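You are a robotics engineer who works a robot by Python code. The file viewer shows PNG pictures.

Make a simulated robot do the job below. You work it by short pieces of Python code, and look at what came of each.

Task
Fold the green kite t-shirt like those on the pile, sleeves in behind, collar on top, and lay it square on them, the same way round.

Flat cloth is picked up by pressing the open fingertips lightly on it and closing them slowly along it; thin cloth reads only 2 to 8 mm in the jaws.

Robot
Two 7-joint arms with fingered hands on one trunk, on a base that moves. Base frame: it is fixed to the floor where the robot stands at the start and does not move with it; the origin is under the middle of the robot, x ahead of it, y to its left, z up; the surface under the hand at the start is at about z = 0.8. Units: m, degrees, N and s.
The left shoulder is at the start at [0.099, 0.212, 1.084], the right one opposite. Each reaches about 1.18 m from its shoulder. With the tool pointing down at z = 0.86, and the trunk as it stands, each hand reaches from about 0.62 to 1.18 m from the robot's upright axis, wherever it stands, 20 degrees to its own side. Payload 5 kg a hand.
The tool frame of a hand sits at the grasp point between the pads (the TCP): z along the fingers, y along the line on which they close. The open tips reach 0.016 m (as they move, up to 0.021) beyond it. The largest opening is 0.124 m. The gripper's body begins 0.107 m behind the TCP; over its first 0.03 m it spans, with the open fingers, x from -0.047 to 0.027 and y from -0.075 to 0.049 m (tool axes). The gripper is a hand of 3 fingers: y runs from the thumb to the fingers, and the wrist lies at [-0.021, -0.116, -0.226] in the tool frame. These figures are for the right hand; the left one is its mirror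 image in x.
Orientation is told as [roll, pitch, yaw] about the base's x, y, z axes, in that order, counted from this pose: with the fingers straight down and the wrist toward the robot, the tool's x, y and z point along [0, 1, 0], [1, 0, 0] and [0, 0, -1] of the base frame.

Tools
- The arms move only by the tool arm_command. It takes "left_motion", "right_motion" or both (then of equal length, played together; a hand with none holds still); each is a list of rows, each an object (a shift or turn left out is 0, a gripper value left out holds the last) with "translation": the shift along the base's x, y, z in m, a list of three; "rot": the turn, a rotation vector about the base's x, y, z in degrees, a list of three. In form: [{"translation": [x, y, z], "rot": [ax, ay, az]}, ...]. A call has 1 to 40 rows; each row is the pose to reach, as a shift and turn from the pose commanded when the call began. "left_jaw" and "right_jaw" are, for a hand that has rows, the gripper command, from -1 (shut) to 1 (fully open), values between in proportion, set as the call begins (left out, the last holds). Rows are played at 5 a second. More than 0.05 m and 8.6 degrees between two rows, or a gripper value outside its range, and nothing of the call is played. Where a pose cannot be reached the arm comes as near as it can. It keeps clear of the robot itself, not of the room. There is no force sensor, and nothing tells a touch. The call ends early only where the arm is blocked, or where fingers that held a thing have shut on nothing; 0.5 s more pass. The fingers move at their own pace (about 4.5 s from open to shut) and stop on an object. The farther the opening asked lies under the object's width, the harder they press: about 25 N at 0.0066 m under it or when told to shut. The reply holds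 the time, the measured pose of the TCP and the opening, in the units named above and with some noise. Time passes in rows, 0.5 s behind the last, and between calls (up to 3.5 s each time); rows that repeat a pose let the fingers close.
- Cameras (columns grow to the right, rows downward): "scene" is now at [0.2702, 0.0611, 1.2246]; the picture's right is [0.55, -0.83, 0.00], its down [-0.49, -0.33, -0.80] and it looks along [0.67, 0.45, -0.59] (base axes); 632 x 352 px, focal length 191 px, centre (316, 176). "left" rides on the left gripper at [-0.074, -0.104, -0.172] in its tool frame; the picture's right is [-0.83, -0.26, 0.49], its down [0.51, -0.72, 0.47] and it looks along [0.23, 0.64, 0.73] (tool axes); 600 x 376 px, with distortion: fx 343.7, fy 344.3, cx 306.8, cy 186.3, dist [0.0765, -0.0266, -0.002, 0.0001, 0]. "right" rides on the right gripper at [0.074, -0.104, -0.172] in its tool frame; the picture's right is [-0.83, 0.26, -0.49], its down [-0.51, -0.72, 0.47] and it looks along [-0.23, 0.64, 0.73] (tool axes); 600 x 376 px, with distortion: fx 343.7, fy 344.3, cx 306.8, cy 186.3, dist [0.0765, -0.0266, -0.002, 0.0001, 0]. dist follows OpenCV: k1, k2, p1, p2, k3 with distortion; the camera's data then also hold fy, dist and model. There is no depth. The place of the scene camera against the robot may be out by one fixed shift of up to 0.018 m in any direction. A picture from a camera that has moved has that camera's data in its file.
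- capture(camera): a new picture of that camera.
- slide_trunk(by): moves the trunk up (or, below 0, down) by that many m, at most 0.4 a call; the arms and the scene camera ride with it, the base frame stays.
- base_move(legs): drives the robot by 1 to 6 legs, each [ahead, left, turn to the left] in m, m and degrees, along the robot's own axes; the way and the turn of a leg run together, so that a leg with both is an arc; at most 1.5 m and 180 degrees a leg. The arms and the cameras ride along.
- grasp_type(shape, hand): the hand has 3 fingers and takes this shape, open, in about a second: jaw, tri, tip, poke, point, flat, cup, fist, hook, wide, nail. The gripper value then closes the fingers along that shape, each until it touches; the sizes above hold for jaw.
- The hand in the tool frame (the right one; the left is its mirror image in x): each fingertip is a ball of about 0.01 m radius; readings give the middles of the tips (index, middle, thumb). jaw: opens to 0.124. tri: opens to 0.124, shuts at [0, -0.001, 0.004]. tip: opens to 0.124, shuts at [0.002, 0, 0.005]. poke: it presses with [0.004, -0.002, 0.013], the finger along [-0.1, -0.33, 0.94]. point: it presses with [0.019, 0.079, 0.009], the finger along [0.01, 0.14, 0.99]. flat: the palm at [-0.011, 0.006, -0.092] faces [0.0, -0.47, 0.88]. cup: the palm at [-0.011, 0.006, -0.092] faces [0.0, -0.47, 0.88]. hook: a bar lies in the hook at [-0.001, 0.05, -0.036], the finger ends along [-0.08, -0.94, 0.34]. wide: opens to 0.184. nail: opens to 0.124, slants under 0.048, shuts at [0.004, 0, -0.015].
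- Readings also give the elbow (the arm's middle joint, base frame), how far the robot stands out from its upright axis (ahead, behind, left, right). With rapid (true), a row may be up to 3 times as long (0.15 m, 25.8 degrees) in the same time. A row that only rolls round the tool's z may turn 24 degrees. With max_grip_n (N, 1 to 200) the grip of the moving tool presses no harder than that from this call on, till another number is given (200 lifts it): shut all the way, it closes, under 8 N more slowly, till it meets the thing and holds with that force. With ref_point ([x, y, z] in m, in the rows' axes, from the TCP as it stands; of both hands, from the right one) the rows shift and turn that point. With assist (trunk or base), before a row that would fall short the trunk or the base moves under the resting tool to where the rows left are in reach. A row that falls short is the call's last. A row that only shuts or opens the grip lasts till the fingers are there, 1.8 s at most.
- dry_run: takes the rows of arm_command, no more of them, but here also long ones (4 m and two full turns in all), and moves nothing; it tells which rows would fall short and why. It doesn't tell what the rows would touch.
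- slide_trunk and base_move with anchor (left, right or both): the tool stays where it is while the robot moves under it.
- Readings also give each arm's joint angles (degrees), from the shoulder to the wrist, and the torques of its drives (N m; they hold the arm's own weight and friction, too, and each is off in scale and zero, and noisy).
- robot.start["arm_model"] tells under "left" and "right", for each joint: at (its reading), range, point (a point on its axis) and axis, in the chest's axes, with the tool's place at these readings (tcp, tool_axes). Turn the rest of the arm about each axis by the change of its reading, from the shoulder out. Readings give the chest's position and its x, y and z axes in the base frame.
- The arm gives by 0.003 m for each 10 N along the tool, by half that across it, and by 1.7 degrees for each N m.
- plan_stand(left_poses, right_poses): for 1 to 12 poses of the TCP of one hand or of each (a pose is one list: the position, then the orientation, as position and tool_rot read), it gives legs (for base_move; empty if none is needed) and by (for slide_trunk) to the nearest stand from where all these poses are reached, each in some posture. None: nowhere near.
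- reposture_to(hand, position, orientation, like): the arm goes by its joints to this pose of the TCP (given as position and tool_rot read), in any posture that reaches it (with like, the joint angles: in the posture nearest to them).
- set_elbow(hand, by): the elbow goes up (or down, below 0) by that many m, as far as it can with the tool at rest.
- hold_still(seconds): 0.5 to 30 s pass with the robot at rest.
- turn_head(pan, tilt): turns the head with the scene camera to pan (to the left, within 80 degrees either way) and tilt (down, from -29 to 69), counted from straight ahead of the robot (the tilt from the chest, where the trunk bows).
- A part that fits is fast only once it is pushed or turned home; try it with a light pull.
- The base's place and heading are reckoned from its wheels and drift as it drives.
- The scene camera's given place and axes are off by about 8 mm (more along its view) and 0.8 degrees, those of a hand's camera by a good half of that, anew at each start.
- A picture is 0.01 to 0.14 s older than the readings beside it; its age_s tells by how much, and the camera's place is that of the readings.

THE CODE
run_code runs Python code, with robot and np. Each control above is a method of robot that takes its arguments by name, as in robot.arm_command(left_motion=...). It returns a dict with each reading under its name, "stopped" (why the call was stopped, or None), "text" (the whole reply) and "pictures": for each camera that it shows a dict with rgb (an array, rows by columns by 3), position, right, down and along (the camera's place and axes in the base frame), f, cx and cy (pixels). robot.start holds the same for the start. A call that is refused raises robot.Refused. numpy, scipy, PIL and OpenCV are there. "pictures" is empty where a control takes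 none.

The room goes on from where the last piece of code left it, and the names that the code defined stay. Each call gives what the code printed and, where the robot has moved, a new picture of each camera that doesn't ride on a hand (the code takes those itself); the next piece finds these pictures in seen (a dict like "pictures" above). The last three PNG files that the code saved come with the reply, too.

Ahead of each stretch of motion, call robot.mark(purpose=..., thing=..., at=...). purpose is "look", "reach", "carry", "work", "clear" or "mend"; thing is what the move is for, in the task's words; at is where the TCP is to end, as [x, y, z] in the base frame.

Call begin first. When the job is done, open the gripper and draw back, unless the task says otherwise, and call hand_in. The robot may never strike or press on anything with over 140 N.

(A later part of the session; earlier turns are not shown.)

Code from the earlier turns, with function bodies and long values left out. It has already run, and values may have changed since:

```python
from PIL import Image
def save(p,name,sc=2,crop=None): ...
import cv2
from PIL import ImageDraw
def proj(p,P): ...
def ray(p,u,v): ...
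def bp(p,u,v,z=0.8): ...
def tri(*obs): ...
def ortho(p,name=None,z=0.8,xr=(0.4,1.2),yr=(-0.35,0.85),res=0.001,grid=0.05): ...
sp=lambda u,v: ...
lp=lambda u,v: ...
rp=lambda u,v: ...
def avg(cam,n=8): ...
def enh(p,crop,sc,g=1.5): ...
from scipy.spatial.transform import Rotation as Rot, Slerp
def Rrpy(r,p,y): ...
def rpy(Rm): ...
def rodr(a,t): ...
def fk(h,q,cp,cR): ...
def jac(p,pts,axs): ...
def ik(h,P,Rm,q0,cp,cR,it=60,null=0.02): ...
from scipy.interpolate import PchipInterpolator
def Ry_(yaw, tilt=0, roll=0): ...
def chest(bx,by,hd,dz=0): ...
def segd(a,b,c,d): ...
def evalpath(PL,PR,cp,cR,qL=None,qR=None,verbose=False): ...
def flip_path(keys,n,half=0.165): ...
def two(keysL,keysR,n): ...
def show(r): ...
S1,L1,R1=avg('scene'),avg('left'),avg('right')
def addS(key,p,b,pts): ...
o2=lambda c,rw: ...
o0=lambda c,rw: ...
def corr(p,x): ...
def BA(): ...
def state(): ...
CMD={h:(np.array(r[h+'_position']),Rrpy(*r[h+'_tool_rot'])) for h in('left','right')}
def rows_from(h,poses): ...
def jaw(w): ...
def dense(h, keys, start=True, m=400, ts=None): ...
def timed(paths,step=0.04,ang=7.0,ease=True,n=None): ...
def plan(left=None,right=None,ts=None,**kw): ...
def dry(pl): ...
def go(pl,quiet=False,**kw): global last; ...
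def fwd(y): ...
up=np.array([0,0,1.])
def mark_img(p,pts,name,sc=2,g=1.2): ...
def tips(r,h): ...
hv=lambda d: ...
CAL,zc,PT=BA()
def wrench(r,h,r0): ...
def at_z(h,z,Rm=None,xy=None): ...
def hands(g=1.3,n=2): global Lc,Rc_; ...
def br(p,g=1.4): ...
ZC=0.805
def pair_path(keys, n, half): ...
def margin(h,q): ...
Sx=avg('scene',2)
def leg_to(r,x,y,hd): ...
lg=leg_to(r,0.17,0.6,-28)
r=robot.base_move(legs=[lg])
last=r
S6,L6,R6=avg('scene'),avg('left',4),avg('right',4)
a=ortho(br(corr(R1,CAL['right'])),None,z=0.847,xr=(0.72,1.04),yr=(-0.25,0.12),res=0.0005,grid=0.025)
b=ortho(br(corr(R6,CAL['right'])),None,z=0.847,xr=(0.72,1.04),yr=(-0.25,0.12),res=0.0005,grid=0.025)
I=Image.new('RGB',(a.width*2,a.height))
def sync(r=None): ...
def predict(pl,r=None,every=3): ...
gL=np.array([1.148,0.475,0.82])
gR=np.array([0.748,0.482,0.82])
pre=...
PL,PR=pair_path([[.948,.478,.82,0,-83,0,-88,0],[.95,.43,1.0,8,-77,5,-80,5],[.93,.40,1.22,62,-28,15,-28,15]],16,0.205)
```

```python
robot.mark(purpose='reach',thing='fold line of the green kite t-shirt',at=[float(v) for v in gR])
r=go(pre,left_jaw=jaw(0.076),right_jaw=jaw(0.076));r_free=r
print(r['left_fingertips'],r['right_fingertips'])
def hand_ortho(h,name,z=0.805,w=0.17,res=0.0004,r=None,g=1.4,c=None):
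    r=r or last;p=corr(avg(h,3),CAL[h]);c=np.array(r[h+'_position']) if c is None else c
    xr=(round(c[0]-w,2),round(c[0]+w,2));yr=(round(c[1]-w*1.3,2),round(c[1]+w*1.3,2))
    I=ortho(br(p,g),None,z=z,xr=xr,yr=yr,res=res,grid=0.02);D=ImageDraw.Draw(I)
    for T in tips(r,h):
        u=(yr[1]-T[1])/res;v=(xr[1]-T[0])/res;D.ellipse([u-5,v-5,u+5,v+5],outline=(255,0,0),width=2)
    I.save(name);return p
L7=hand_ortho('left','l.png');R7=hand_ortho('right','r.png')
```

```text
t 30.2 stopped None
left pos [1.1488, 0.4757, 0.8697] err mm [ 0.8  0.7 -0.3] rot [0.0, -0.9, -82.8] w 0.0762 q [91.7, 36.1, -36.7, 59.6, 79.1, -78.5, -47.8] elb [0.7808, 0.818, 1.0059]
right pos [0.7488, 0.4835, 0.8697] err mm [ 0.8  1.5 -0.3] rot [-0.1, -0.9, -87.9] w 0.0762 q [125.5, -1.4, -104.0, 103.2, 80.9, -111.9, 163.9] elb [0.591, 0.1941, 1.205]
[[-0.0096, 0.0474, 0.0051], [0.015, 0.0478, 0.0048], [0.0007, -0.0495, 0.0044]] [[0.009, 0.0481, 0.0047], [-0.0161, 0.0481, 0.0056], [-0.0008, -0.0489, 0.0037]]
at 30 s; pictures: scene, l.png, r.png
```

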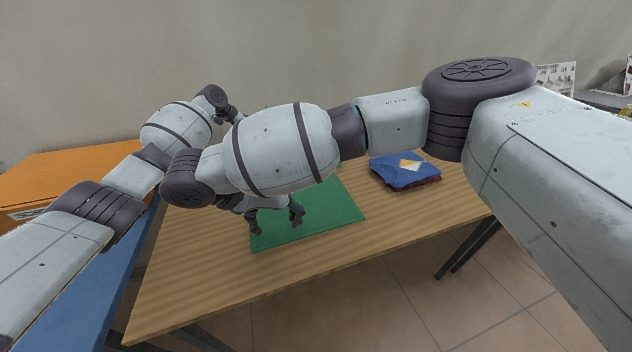

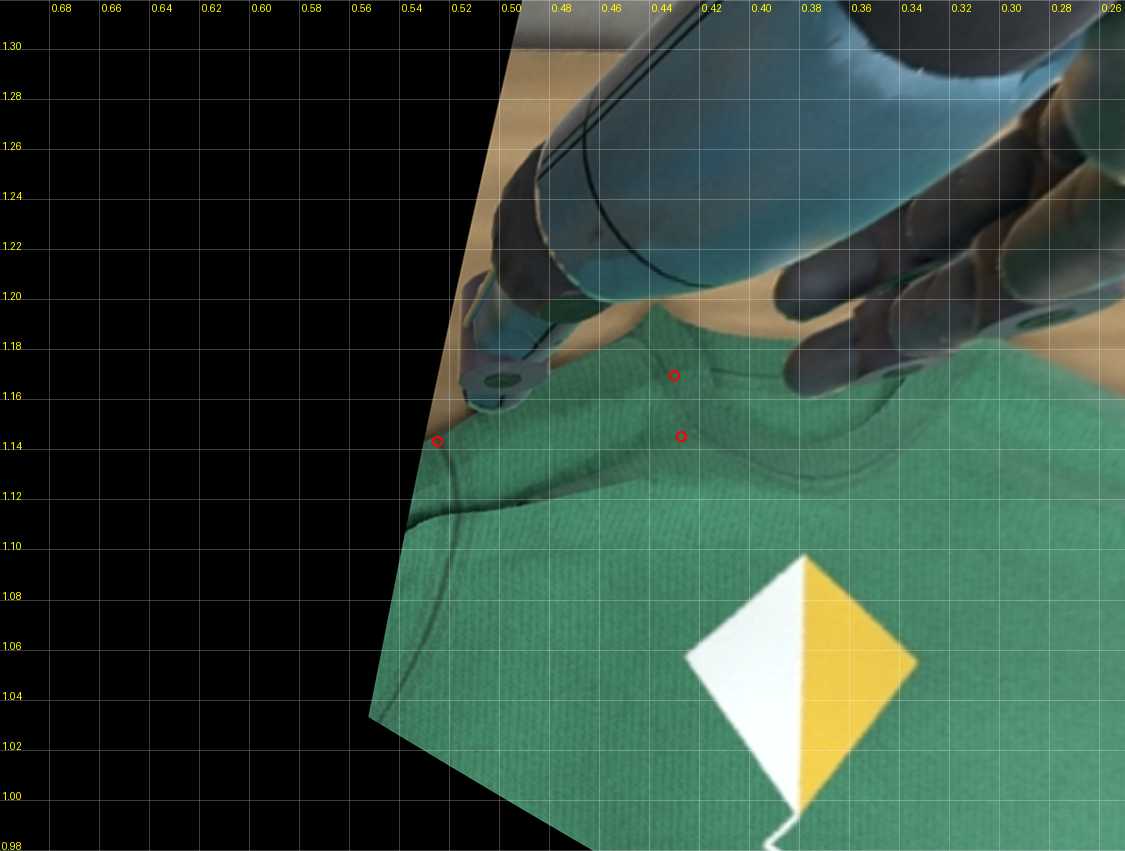

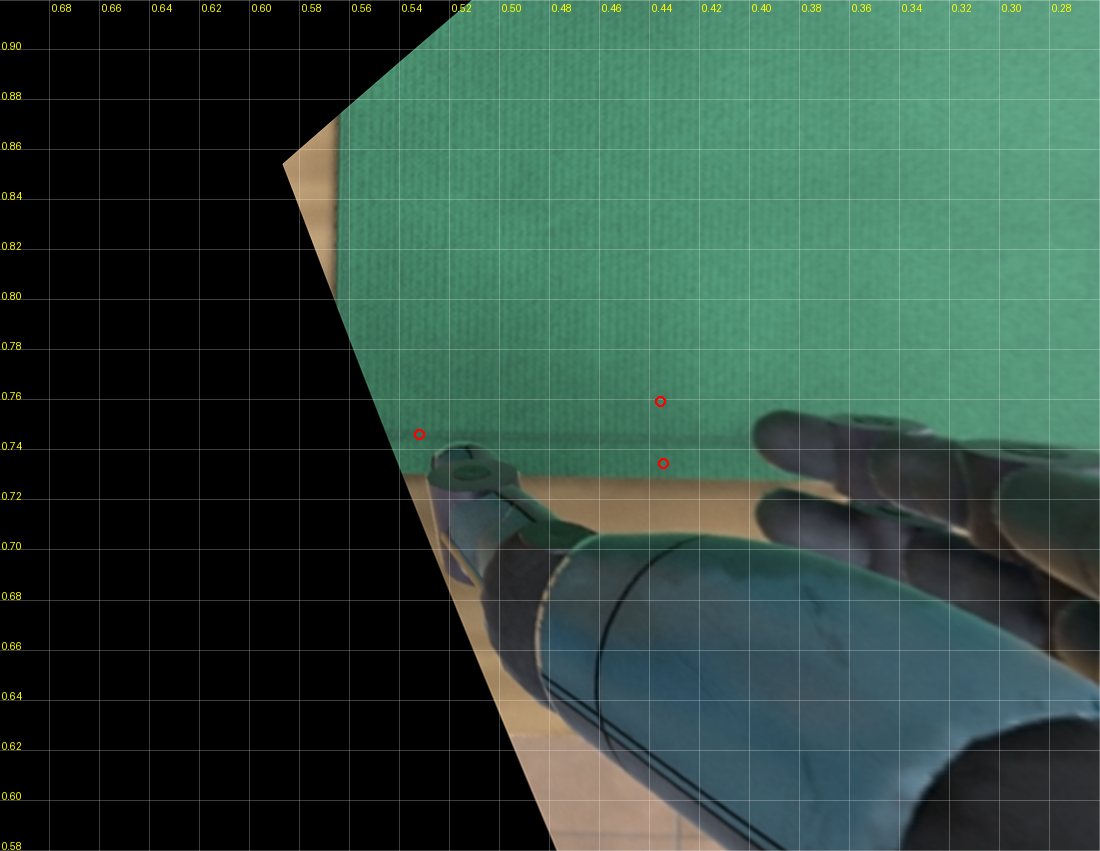

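```python
gL=np.array([1.134,0.474,0.816]);gR=np.array([0.754,0.481,0.816])
pl=plan(left=[(gL+0.02*up,Ry_(-83,0.5)),(gL,Ry_(-83,0.5))],right=[(gR+0.02*up,Ry_(-88,0.5)),(gR,Ry_(-88,0.5))],step=0.014)
r=go(pl)
for h in('left','right'):print(h,wrench(r,h,r_free),r[h+'_fingertips'])
hands()
```

```text
t 32.1 stopped None
left pos [1.1345, 0.4747, 0.8162] err mm [0.5 0.7 0.2] rot [0.3, -0.5, -82.8] w 0.0762 q [87.1, 36.2, -36.6, 61.6, 78.1, -75.2, -48.3] elb [0.7679, 0.8248, 0.9768]
right pos [0.755, 0.4821, 0.8181] err mm [1.  1.1 2.1] rot [0.1, -0.4, -87.9] w 0.0762 q [121.0, -1.7, -106.2, 101.0, 76.0, -110.2, 163.5] elb [0.592, 0.1961, 1.1651]
left (array([ 2.9, -3.7, -0.3]), array([-2.2 ,  2.65,  0.3 ,  0.57, -0.17, -0.01, -0.07])) [[-0.0096, 0.0474, 0.0051], [0.015, 0.0478, 0.0048], [0.0007, -0.0495, 0.0044]]
right (array([ 2.9, -1.8,  5.1]), array([-3.38, -1.93, -2.36,  1.6 ,  0.57,  0.46, -0.14])) [[0.009, 0.0481, 0.0047], [-0.0168, 0.0481, 0.0039], [-0.0008, -0.0489, 0.0037]]
at 32 s; pictures: scene, l.png, r.png
```

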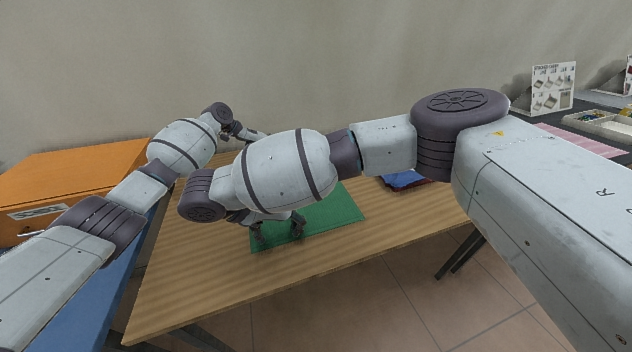

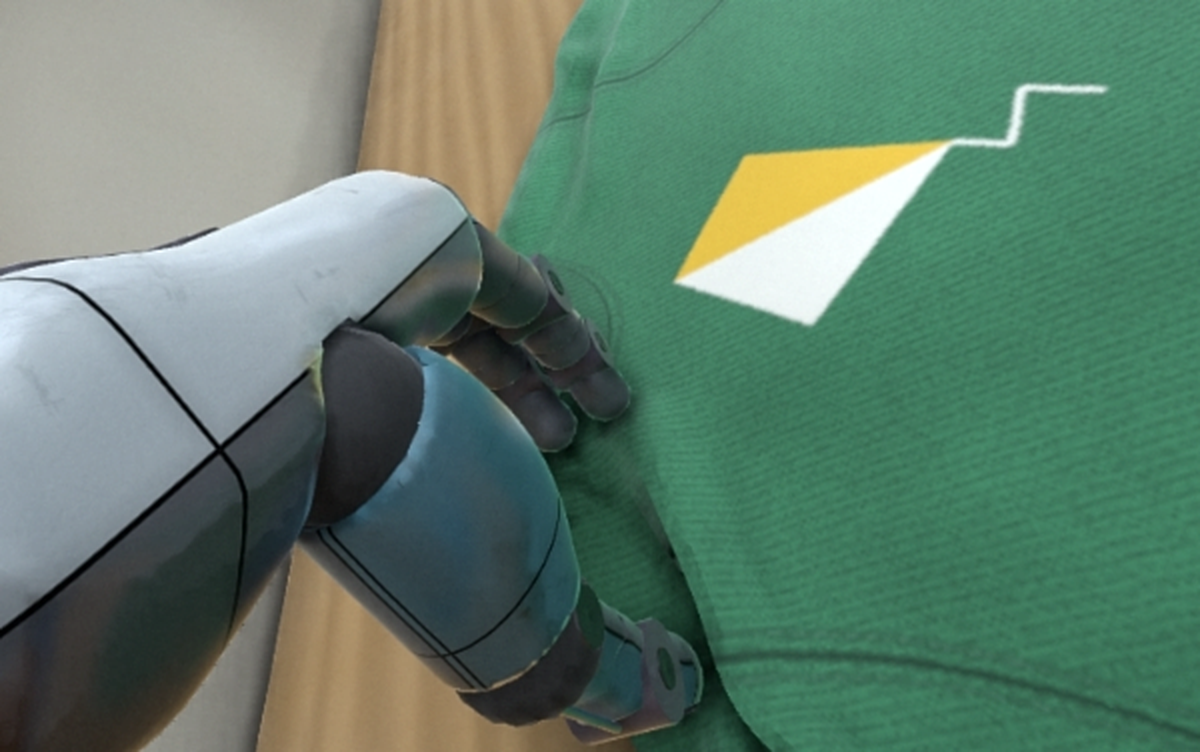

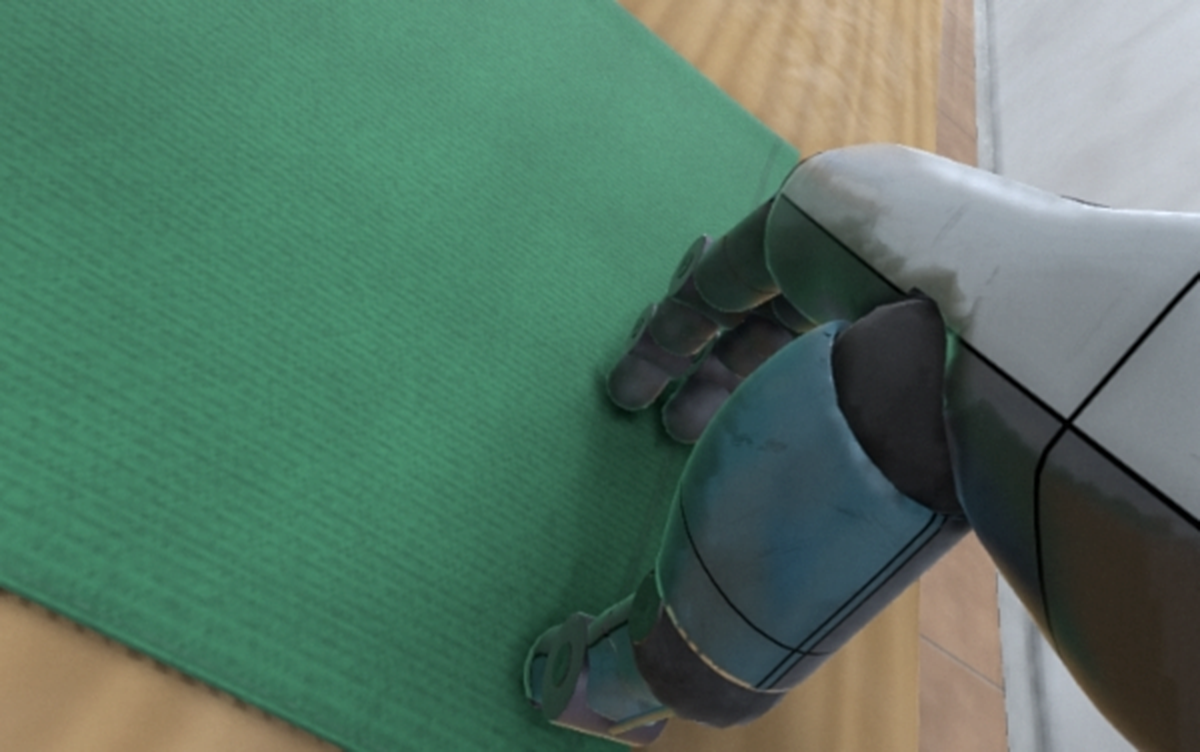

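```python
r=go({'left':[at_z('left',0.8125)],'right':[at_z('right',0.815)]})
def hold(n,hs=('left','right')): return {h:[CMD[h]]*n for h in hs}
r=go(hold(7),left_jaw=jaw(0.024),right_jaw=jaw(0.024))
for h in('left','right'):print(h,wrench(r,h,r_free),r[h+'_fingertips'])
hands(1.5)
```

```text
t 32.8 stopped None
left pos [1.1348, 0.4746, 0.8151] err mm [0.8 0.6 2.6] rot [0.3, -0.4, -82.8] w 0.0765 q [87.1, 36.1, -36.6, 61.3, 78.0, -75.2, -48.4] elb [0.7681, 0.8239, 0.9769]
right pos [0.7551, 0.482, 0.8182] err mm [1.1 1.  3.2] rot [0.1, -0.5, -87.9] w 0.0758 q [121.0, -1.7, -106.2, 100.8, 76.0, -110.2, 163.4] elb [0.592, 0.1961, 1.1651]
t 35.7 stopped None
left pos [1.1344, 0.4745, 0.8146] err mm [0.4 0.5 2.1] rot [0.3, -0.5, -82.8] w 0.0109 q [87.0, 36.1, -36.5, 61.4, 78.1, -75.1, -48.5] elb [0.7671, 0.8251, 0.9769]
right pos [0.7548, 0.4821, 0.8176] err mm [0.8 1.1 2.6] rot [0.2, -0.4, -87.9] w 0.0106 q [121.0, -1.7, -106.2, 100.9, 75.9, -110.1, 163.5] elb [0.592, 0.1961, 1.1651]
left (array([ 4.6, -4.2,  2.1]), array([-4.49,  2.49, -1.86,  0.31, -0.54, -0.45,  0.08])) [[-0.0083, 0.0097, 0.0043], [0.015, 0.0116, 0.0045], [-0.0002, -0.0167, 0.0025]]
right (array([ 2.5, -1.3,  5.9]), array([-3.22, -1.76, -3.16,  1.38,  0.61,  0.7 , -0.11])) [[0.0093, 0.0099, 0.0036], [-0.0159, 0.0112, 0.0044], [0.0003, -0.0162, 0.0035]]
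at 36 s; pictures: scene, l.png, r.png
```

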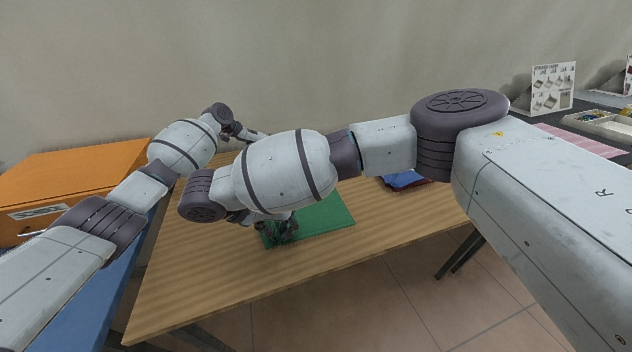

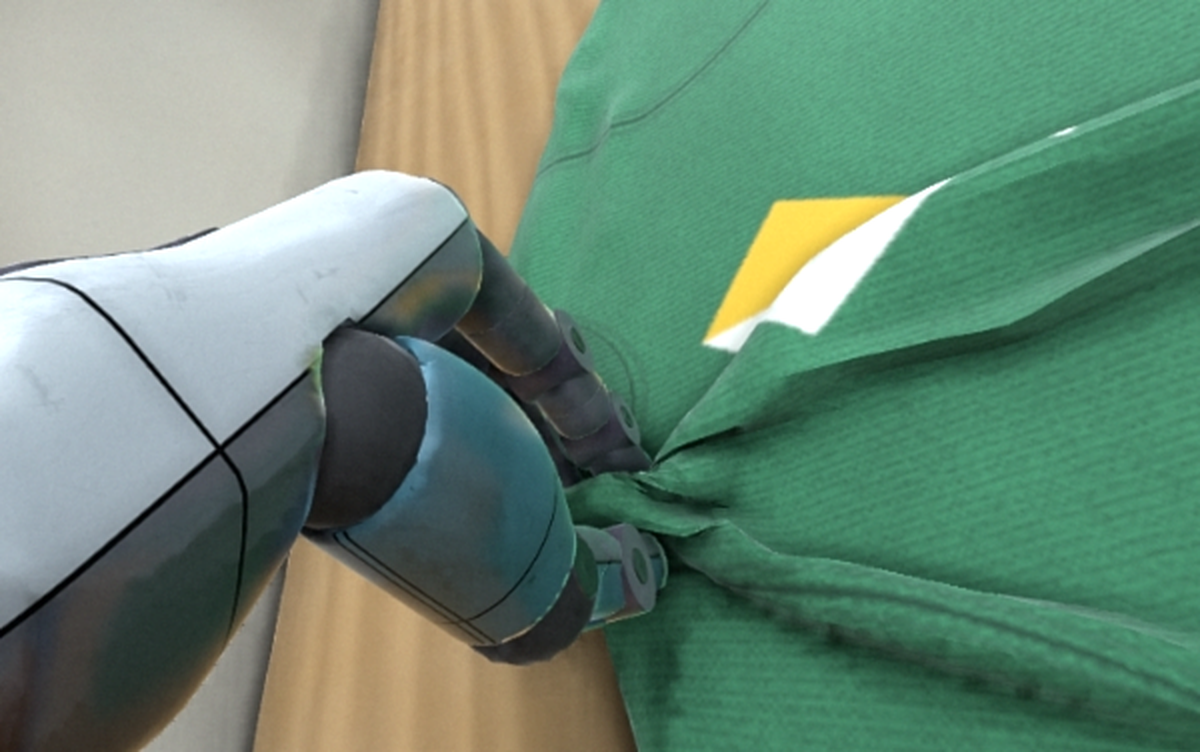

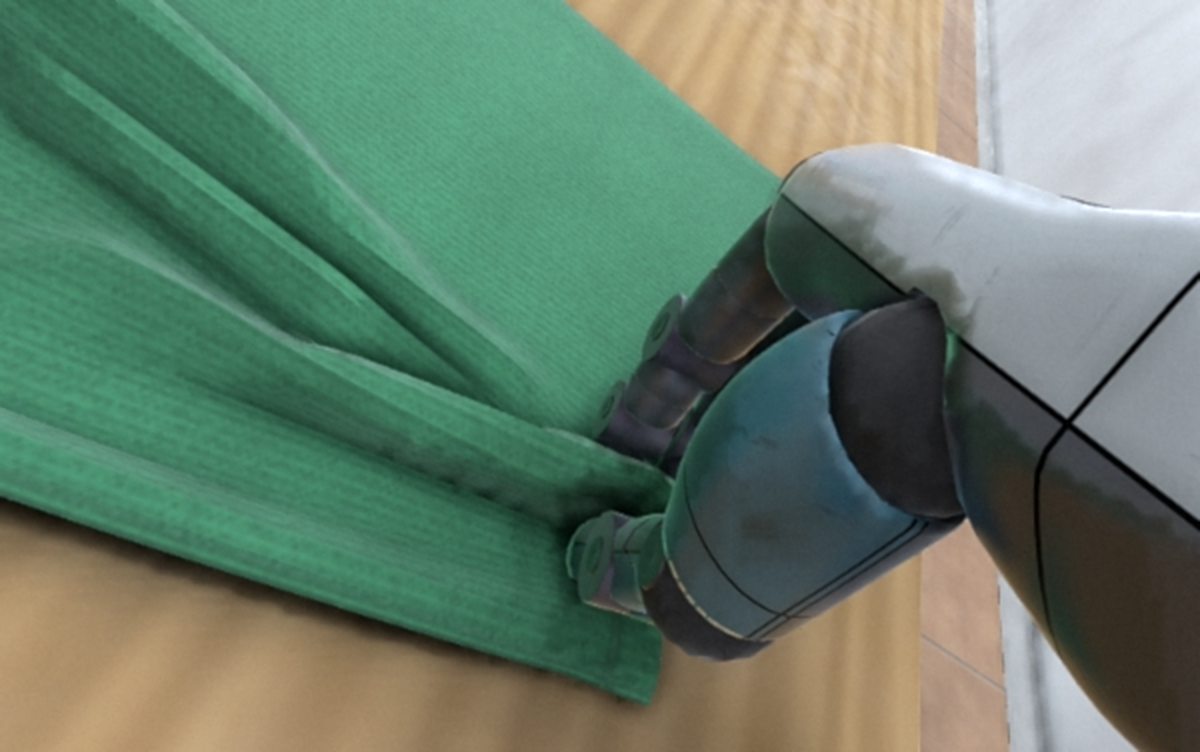

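```python
r=go(hold(3),left_jaw=-1,right_jaw=-1)
for h in('left','right'):print(h,r[h+'_fingertips'])
hands(1.5)
```

```text
t 37.0 stopped None
left pos [1.1339, 0.4747, 0.8147] err mm [-0.1  0.7  2.2] rot [0.3, -0.5, -82.8] w 0.0026 q [87.0, 36.1, -36.5, 61.4, 78.1, -75.1, -48.5] elb [0.7671, 0.8251, 0.9769]
right pos [0.7549, 0.482, 0.8175] err mm [0.9 1.  2.5] rot [0.2, -0.5, -87.8] w 0.0019 q [121.0, -1.7, -106.3, 101.0, 75.9, -110.1, 163.5] elb [0.592, 0.1961, 1.1651]
left [[-0.0069, 0.008, 0.0045], [0.0144, 0.0063, 0.0046], [-0.0002, -0.013, 0.0037]]
right [[0.0106, 0.0055, 0.0039], [-0.0154, 0.0048, 0.0043], [0.0002, -0.0107, 0.0025]]
at 37 s; pictures: scene, l.png, r.png
```

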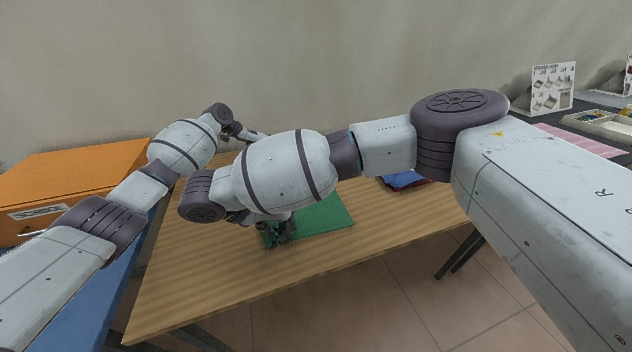

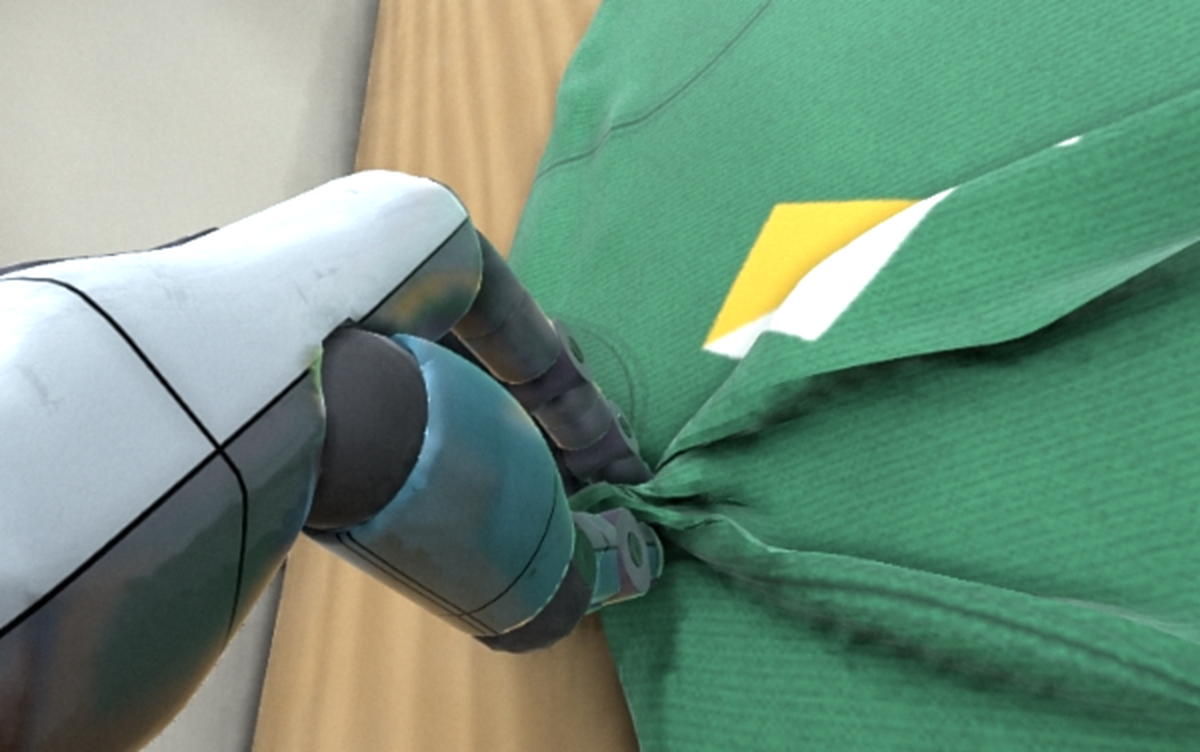

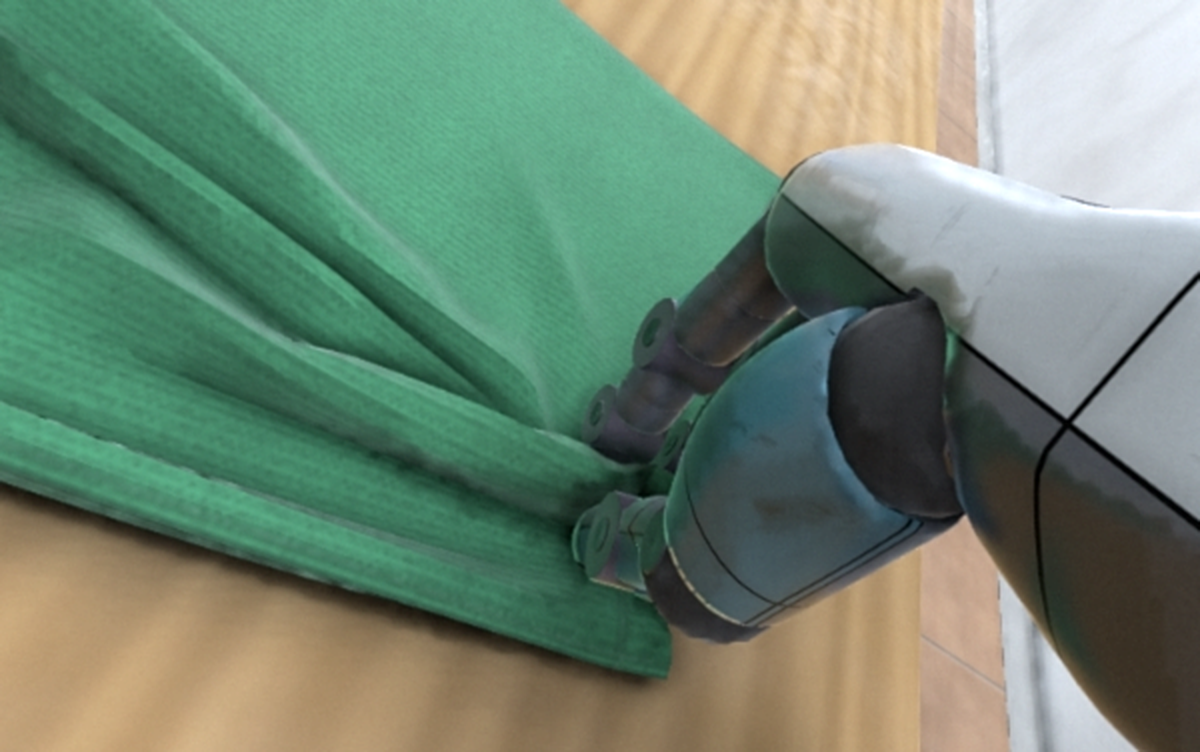

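```python
robot.mark(purpose='work',thing='green kite t-shirt (lift by the fold line)',at=[0.75,0.44,0.97])
pl=plan(left=[([1.138,0.468,0.87],Ry_(-84,0)),([1.139,0.45,0.97],Ry_(-84,0))],right=[([0.751,0.475,0.87],Ry_(-87,0)),([0.750,0.435,0.97],Ry_(-86,0))],step=0.025)
r=go(pl)
for h in('left','right'):print(h,r[h+'_fingertips'],wrench(r,h,r_free))
hands(1.5)
```

```text
t 39.4 stopped None
left pos [1.1397, 0.4506, 0.9695] err mm [ 0.7  0.6 -0.5] rot [0.0, 0.2, -84.0] w 0.0 q [99.2, 34.8, -37.9, 60.8, 78.7, -85.2, -42.7] elb [0.7991, 0.7969, 1.0522]
right pos [0.7506, 0.4356, 0.9697] err mm [ 0.6  0.6 -0.3] rot [-0.2, 0.1, -86.0] w 0.0 q [143.4, 3.3, -108.2, 107.3, 93.0, -102.4, 157.1] elb [0.547, 0.1719, 1.3478]
left [[-0.0037, 0.0061, 0.0051], [0.0161, 0.0044, 0.0039], [0.004, -0.013, 0.003]] (array([-1.1,  2.3, -0.8]), array([ 1.91, -1.48, -1.19,  0.67, -0.3 ,  0.3 , -0.17]))
right [[0.0065, 0.0052, 0.0054], [-0.0156, 0.0043, 0.0035], [-0.0026, -0.011, 0.0027]] (array([-4.6,  5.4,  1.8]), array([-0.03,  3.74, -1.74, -2.94,  0.12, -0.01, -0.01]))
at 39 s; pictures: scene, l.png, r.png
```

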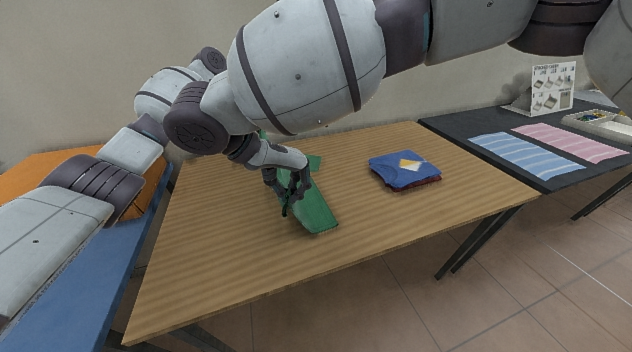

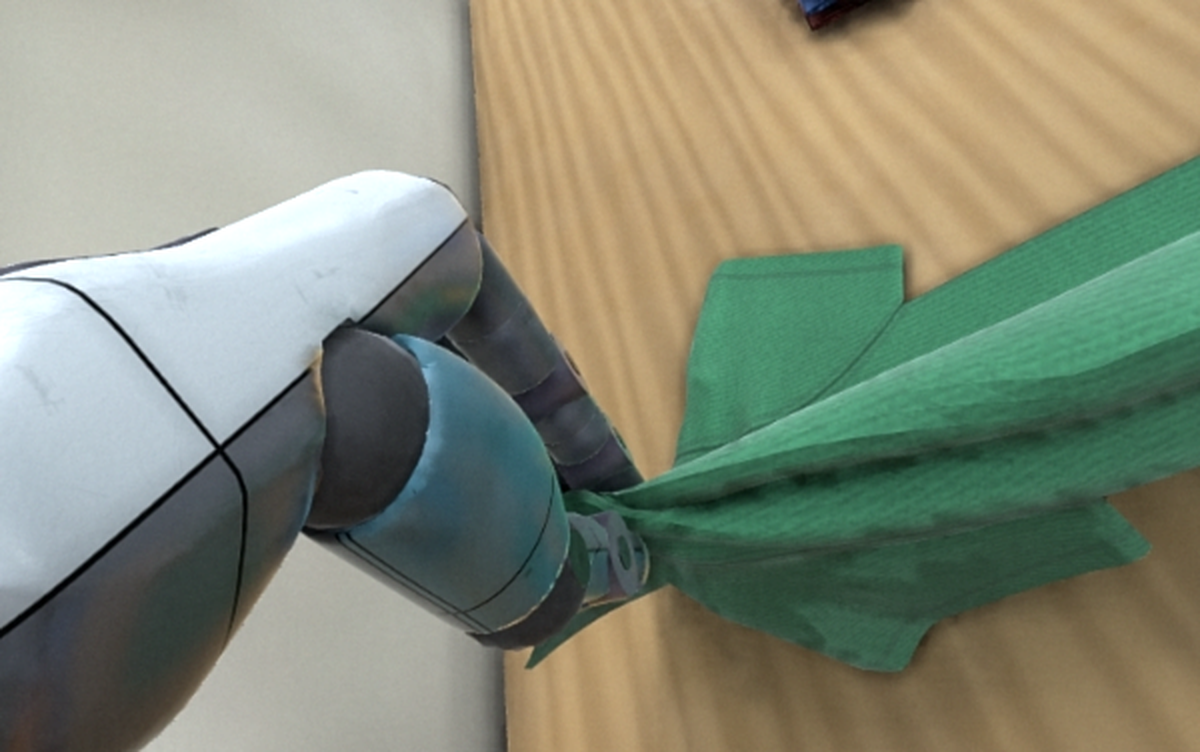

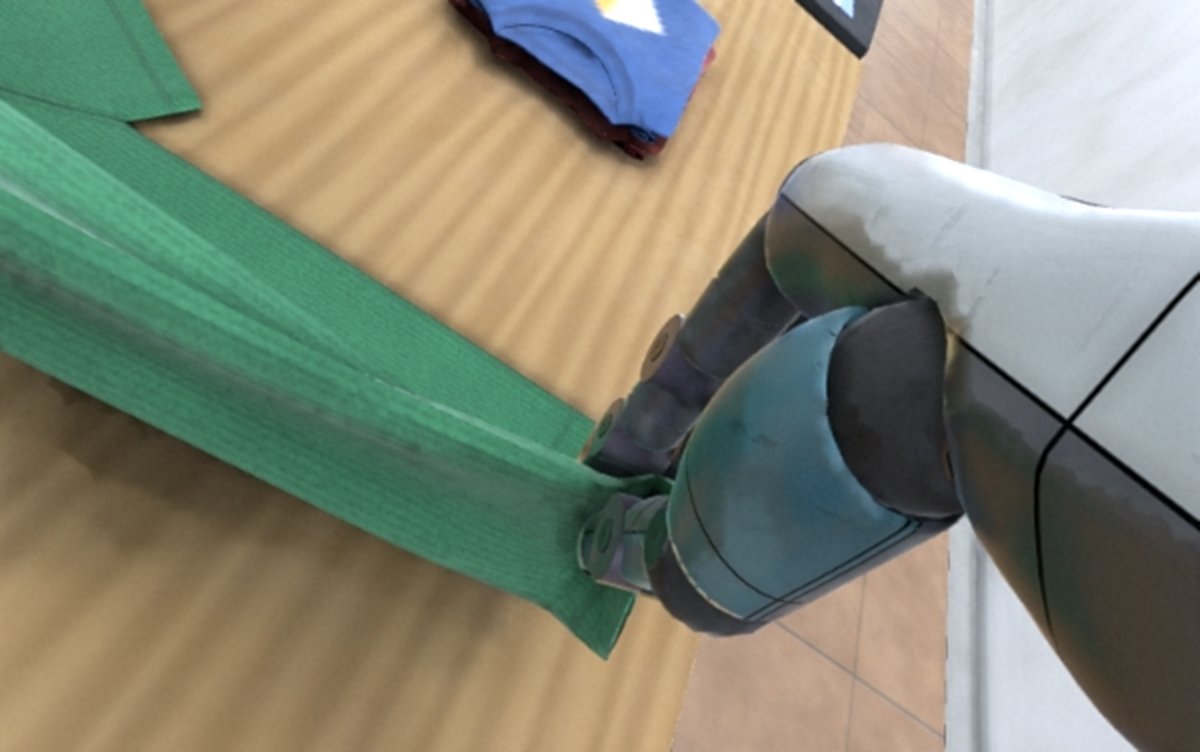

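```python
c=(CMD['left'][0]+CMD['right'][0])/2;d=CMD['left'][0]-CMD['right'][0];b0=np.degrees(np.arctan2(d[1],d[0]));print(c,np.linalg.norm(d),b0)
HALF=0.192
def pair_dense(keys,ts=None,m=400):
    # x,y,z,beta,half,yawL,tiltL,yawR,tiltR
    K=np.array(keys,float);t=np.arange(len(K)) if ts is None else np.array(ts,float)
    V=PchipInterpolator(t,K)(np.linspace(t[0],t[-1],m));D=np.array([fwd(v[3])*v[4] for v in V])
    return {'left':(V[:,:3]+D,Rot.from_matrix(np.array([Ry_(v[5],v[6]) for v in V]))),'right':(V[:,:3]-D,Rot.from_matrix(np.array([Ry_(v[7],v[8]) for v in V])))}
k0=[*c,b0,np.linalg.norm(d)/2,-84,0,-86,0]
k1=[0.93,0.43,1.11,16,HALF,-70,6,-73,6]
k2=[0.90,0.449,1.215,62.9,HALF,-24,15,-27,15]
pl=timed(pair_dense([k0,k1,k2]),step=0.028,ang=5)
dry(pl)
robot.mark(purpose='work',thing='green kite t-shirt (lift and turn)',at=[float(v) for v in pl['right'][-1][0]])
r=go(pl)
for h in('left','right'):print(h,r[h+'_fingertips'])
hands(1.5)
```

```text
[0.9445 0.4425 0.97  ] 0.3892890956602816 2.208254769459256
17 rows: every row is in reach
left fingertips at the last pose, as now bent (base frame): [[0.989, 0.608, 1.211], [0.998, 0.633, 1.212], [0.979, 0.626, 1.209]]
right fingertips at the last pose, as now bent (base frame): [[0.822, 0.283, 1.211], [0.81, 0.263, 1.212], [0.804, 0.282, 1.209]]
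t 44.7 stopped None
left pos [0.9883, 0.621, 1.2147] err mm [ 0.8  1.1 -0.3] rot [-0.1, -14.9, -24.0] w 0.0 q [95.1, 62.7, -25.3, 115.6, 59.0, -92.9, 36.0] elb [0.7289, 1.017, 1.1051]
right pos [0.814, 0.2788, 1.2147] err mm [ 1.5  0.7 -0.3] rot [-0.3, -14.8, -26.9] w 0.0 q [150.7, 32.7, -94.2, 114.8, 65.9, -83.5, 83.8] elb [0.3691, -0.0009, 1.383]
left [[-0.011, 0.0037, 0.0047], [0.0163, 0.0044, 0.0044], [0.0029, -0.0122, 0.0038]]
right [[0.0054, 0.0052, 0.0051], [-0.0156, 0.0043, 0.0035], [-0.0024, -0.0122, 0.0031]]
at 45 s; pictures: scene, l.png, r.png
```

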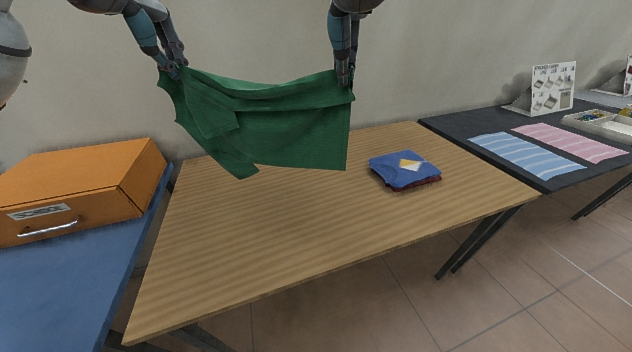

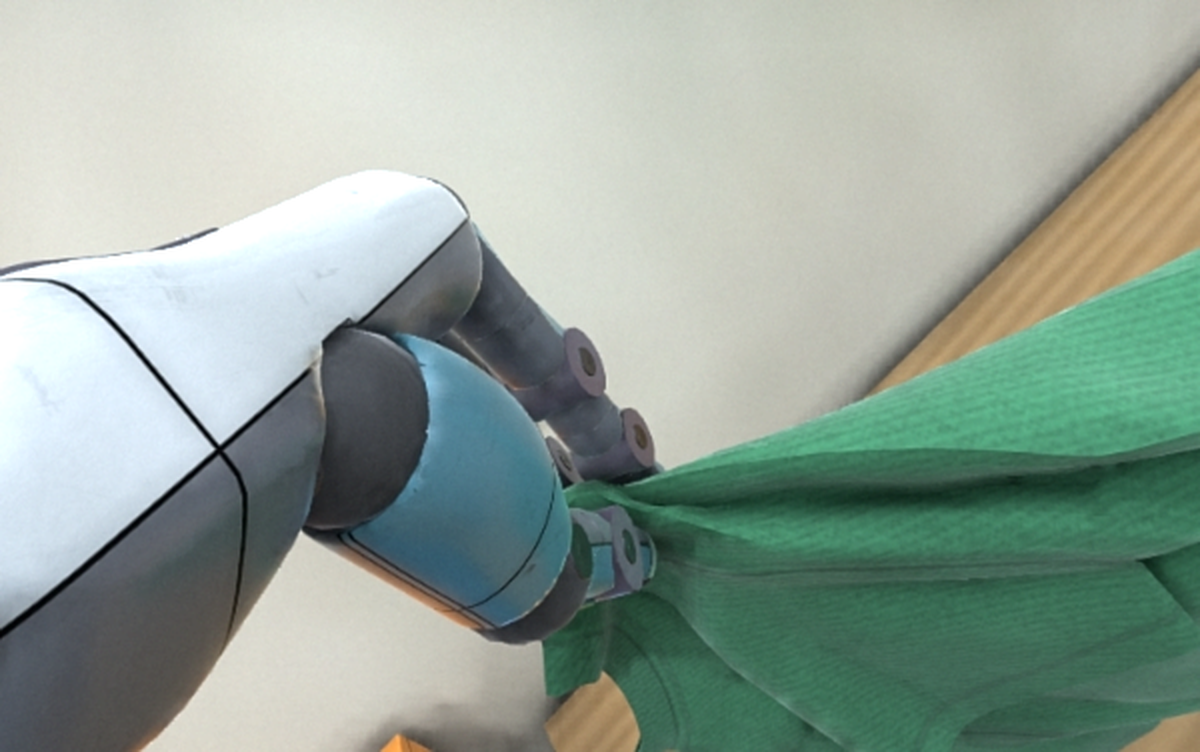

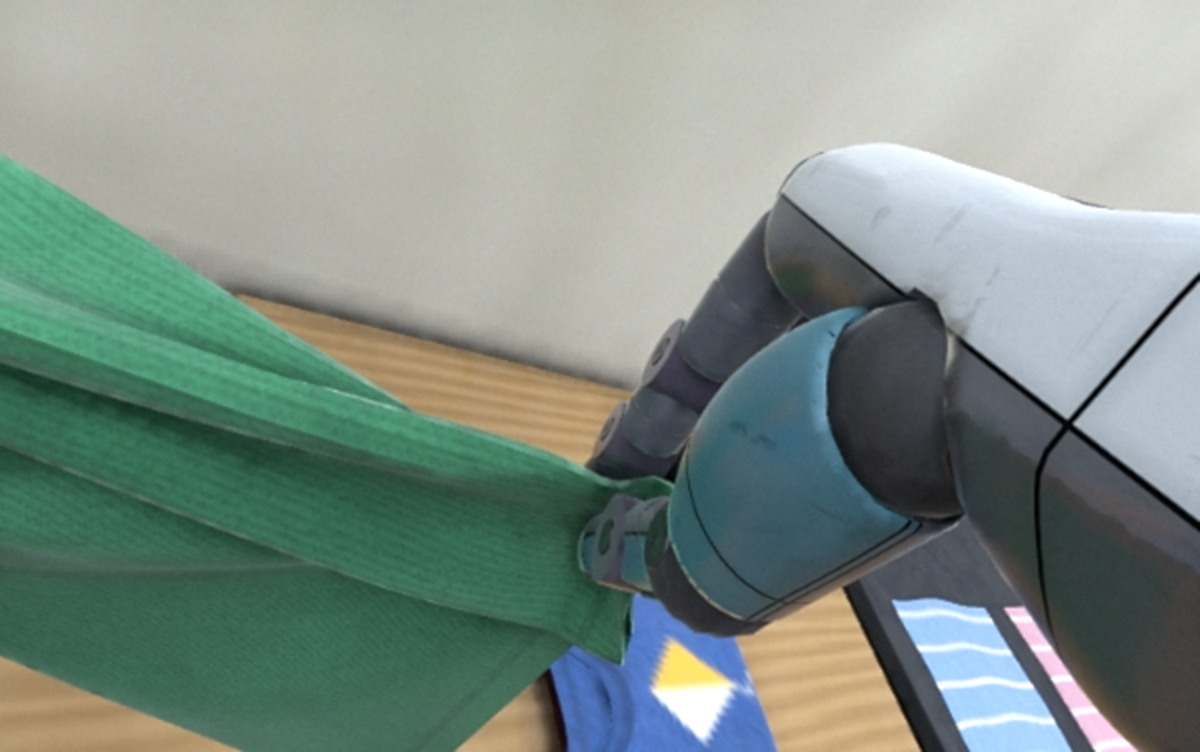

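```python
def vplane(p,name,A=None,B=None,res=0.0006,off=0.0,zr=None,ext=0.16):
    A=CMD['left'][0] if A is None else A;B=CMD['right'][0] if B is None else B
    e=B-A;e[2]=0;Ld=np.linalg.norm(e);e/=Ld;nrm=np.cross(up,e)
    ss=np.arange(-ext,Ld+ext,res);zz=np.arange(0.06,-0.42,-res) if zr is None else np.arange(zr[0],zr[1],-res)
    P=A+off*nrm+ss[None,:,None]*e+zz[:,None,None]*up
    uv=proj(p,P).astype(np.float32);im=cv2.remap(p['rgb'].astype(np.uint8),uv[...,0],uv[...,1],cv2.INTER_CUBIC)
    I=Image.fromarray(im);D=ImageDraw.Draw(I,'RGBA')
    for z in np.arange(0,zz[-1],-0.05):
        v=(zz[0]-z)/res;D.line([(0,v),(I.width,v)],fill=(255,255,255,70));D.text((2,v-10),f'{z:.2f}',fill=(255,255,0,255))
    for x in np.arange(-0.15,Ld+ext,0.05):
        u=(x+ext)/res;D.line([(u,0),(u,I.height)],fill=(255,255,255,70));D.text((u+2,2),f'{x:.2f}',fill=(255,255,0,255))
    I.save(name)
S8=corr(avg('scene',10),CAL['scene'])
vplane(br(S8,1.7),'s.png')
```

```text
at 46 s; pictures: s.png
```

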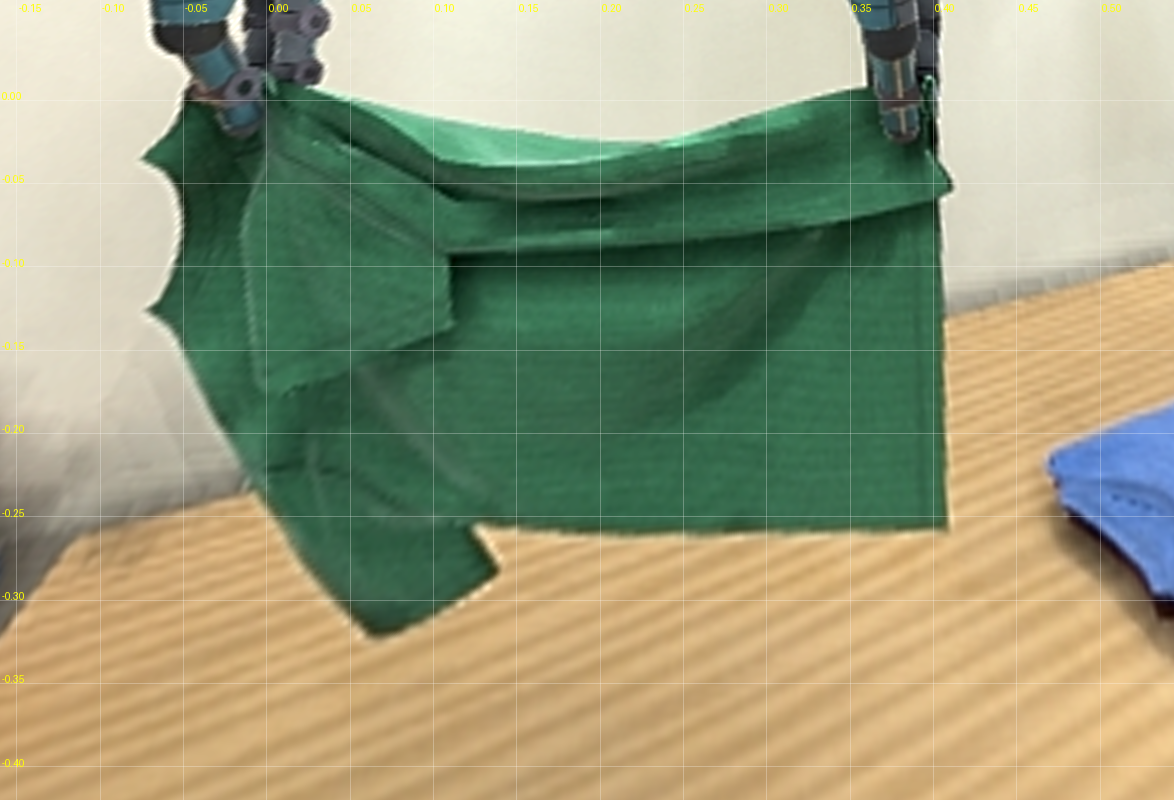

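```python
robot.mark(purpose='carry',thing='green kite t-shirt',at=[0.9,0.21,1.215])
lg=leg_to(last,0.18,0.2,0);print(lg)
r=robot.base_move(legs=[lg]);show(r);last=r
print(r['left_fingertips'],r['right_fingertips'])
```

```text
[0.10584494636322139, -0.3883505015236379, 27.1]
stopped None; clock 50.7
left_position [0.9022, 0.5924, 1.2147]; left_tool_rot [-0.1, -14.7, 2.6]; left_gripper_width 0.0; left_joint angles [95.2, 62.6, -25.3, 115.5, 59.1, -93.0, 35.9]; left_elbow [0.4931, 0.8301, 1.105]
right_position [0.8992, 0.2088, 1.2149]; right_tool_rot [-0.2, -14.8, -0.4]; right_gripper_width 0.0; right_joint angles [150.7, 32.8, -94.2, 114.9, 65.8, -83.6, 84.0]; right_elbow [0.627, -0.2409, 1.3828]
robot x, y, heading [0.1808, 0.2023, -0.5]; chest position [0.2458, 0.2028, 1.189]; chest axes [[0.8539, -0.008, -0.5204], [0.0095, 1.0, 0.0003], [0.5204, -0.0052, 0.8539]]; 
[[-0.011, 0.0037, 0.0047], [0.0163, 0.0044, 0.0044], [0.0029, -0.0122, 0.0038]] [[0.0054, 0.0052, 0.0051], [-0.0156, 0.0043, 0.0035], [-0.0024, -0.0122, 0.0031]]
at 51 s; pictures: scene
```

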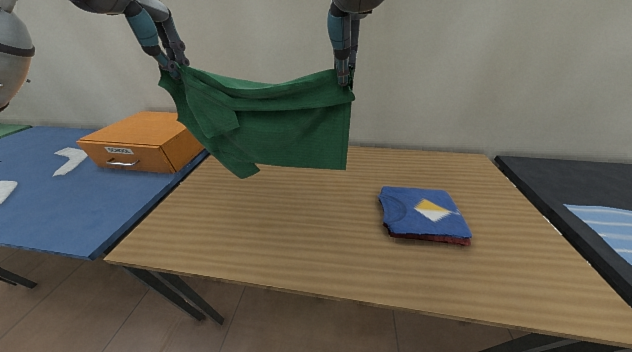

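```python
sync()
c=(CMD['left'][0]+CMD['right'][0])/2;d=CMD['left'][0]-CMD['right'][0];b0=np.degrees(np.arctan2(d[1],d[0]));print(c,np.linalg.norm(d),b0)
HALF=0.1928
k0=[*c,b0,np.linalg.norm(d)/2,2.6,14.7,-0.4,14.8]
ks=[k0,[0.915,0.40,1.135,90,HALF,3,14,0,14],[1.008,0.40,1.056,90,HALF,3,12,0,12],[1.095,0.40,0.974,90,HALF,3,10,0,10]]
p1=timed(pair_dense(ks),step=0.02,ang=4)
ks2=[ks[-1],[1.03,0.40,0.925,90,HALF,3,22,0,22],[0.925,0.40,0.826,90,HALF,3,38,0,38]]
p2=timed(pair_dense(ks2),step=0.02,ang=4)
al={h:p1[h]+p2[h] for h in p1};dry(al);predict(al,every=5)
robot.mark(purpose='work',thing='green kite t-shirt (fold the second side behind)',at=[float(v) for v in p1['right'][-1][0]])
r=go(p1)
hands(1.5)
S9=corr(avg('scene',8),CAL['scene'])
ortho(br(S9,1.5),'s.png',z=ZC,xr=(0.75,1.3),yr=(0.05,0.8),res=0.0007)
```

```text
[0.9007 0.4006 1.2148] 0.3836117829264373 89.55191909720007
33 rows: every row is in reach
left fingertips at the last pose, as now bent (base frame): [[0.932, 0.582, 0.825], [0.93, 0.609, 0.825], [0.917, 0.594, 0.816]]
right fingertips at the last pose, as now bent (base frame): [[0.932, 0.213, 0.825], [0.93, 0.191, 0.825], [0.917, 0.205, 0.816]]
[0.91 0.59 1.14] [ 89.  67. -30. 118.  57. -84.  40.] 0.000 0 [0.46 0.85 1.1 ] | [0.91 0.21 1.14] [139.  34. -91. 117.  57. -85.  84.] 0.000 0 [ 0.66 -0.25  1.31] d 0.39
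[0.98 0.59 1.08] [ 89.  62. -37. 109.  52. -78.  37.] 0.000 0 [0.49 0.83 1.07] | [0.98 0.21 1.08] [130.  32. -89. 108.  51. -81.  79.] 0.000 0 [ 0.68 -0.23  1.25] d 0.39
[1.05 0.59 1.01] [ 90.  56. -42.  98.  48. -72.  34.] 0.000 0 [0.53 0.79 1.05] | [1.05 0.21 1.01] [123.  28. -88.  97.  47. -75.  73.] 0.000 0 [ 0.7  -0.21  1.19] d 0.39
[1.09 0.59 0.97] [ 90.  53. -45.  92.  46. -67.  33.] 0.000 0 [0.54 0.78 1.04] | [1.09 0.21 0.97] [118.  26. -87.  91.  43. -72.  70.] 0.000 0 [ 0.7  -0.19  1.16] d 0.39
[1.02 0.59 0.92] [ 73.  63. -42. 108.  30. -53.  50.] 0.000 0 [0.45 0.83 1.02] | [1.02 0.21 0.92] [110.  31. -88. 107.  19. -77.  84.] 0.000 0 [ 0.68 -0.23  1.09] d 0.39
[0.95 0.59 0.85] [ 52.  69. -36. 117.   1. -44.  73.] 0.000 0 [0.36 0.85 1.01] | [0.95 0.21 0.85] [ 98.  34. -90. 116.  -5. -82.  90.] 0.000 0 [ 0.64 -0.25  1.01] d 0.39
[0.92 0.59 0.83] [ 42.  69. -31. 119. -12. -42.  82.] 0.000 0 [0.33 0.85 1.  ] | [0.92 0.21 0.83] [ 90.  34. -88. 118. -16. -83.  90.] 0.000 0 [ 0.61 -0.25  0.96] d 0.39
t 56.7 stopped None
left pos [1.0949, 0.5936, 0.9742] err mm [-0.1  0.8  0.2] rot [-0.1, -10.0, 2.9] w 0.0 q [86.2, 48.3, -35.9, 89.7, 43.7, -72.0, 27.3] elb [0.5581, 0.7552, 1.01]
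right pos [1.094, 0.208, 0.9741] err mm [-1.   0.8  0.1] rot [0.0, -10.1, 0.0] w 0.0 q [131.2, 24.7, -104.3, 88.9, 52.7, -62.8, 77.6] elb [0.703, -0.181, 1.246]
at 57 s; pictures: scene, l.png, r.png, s.png
```

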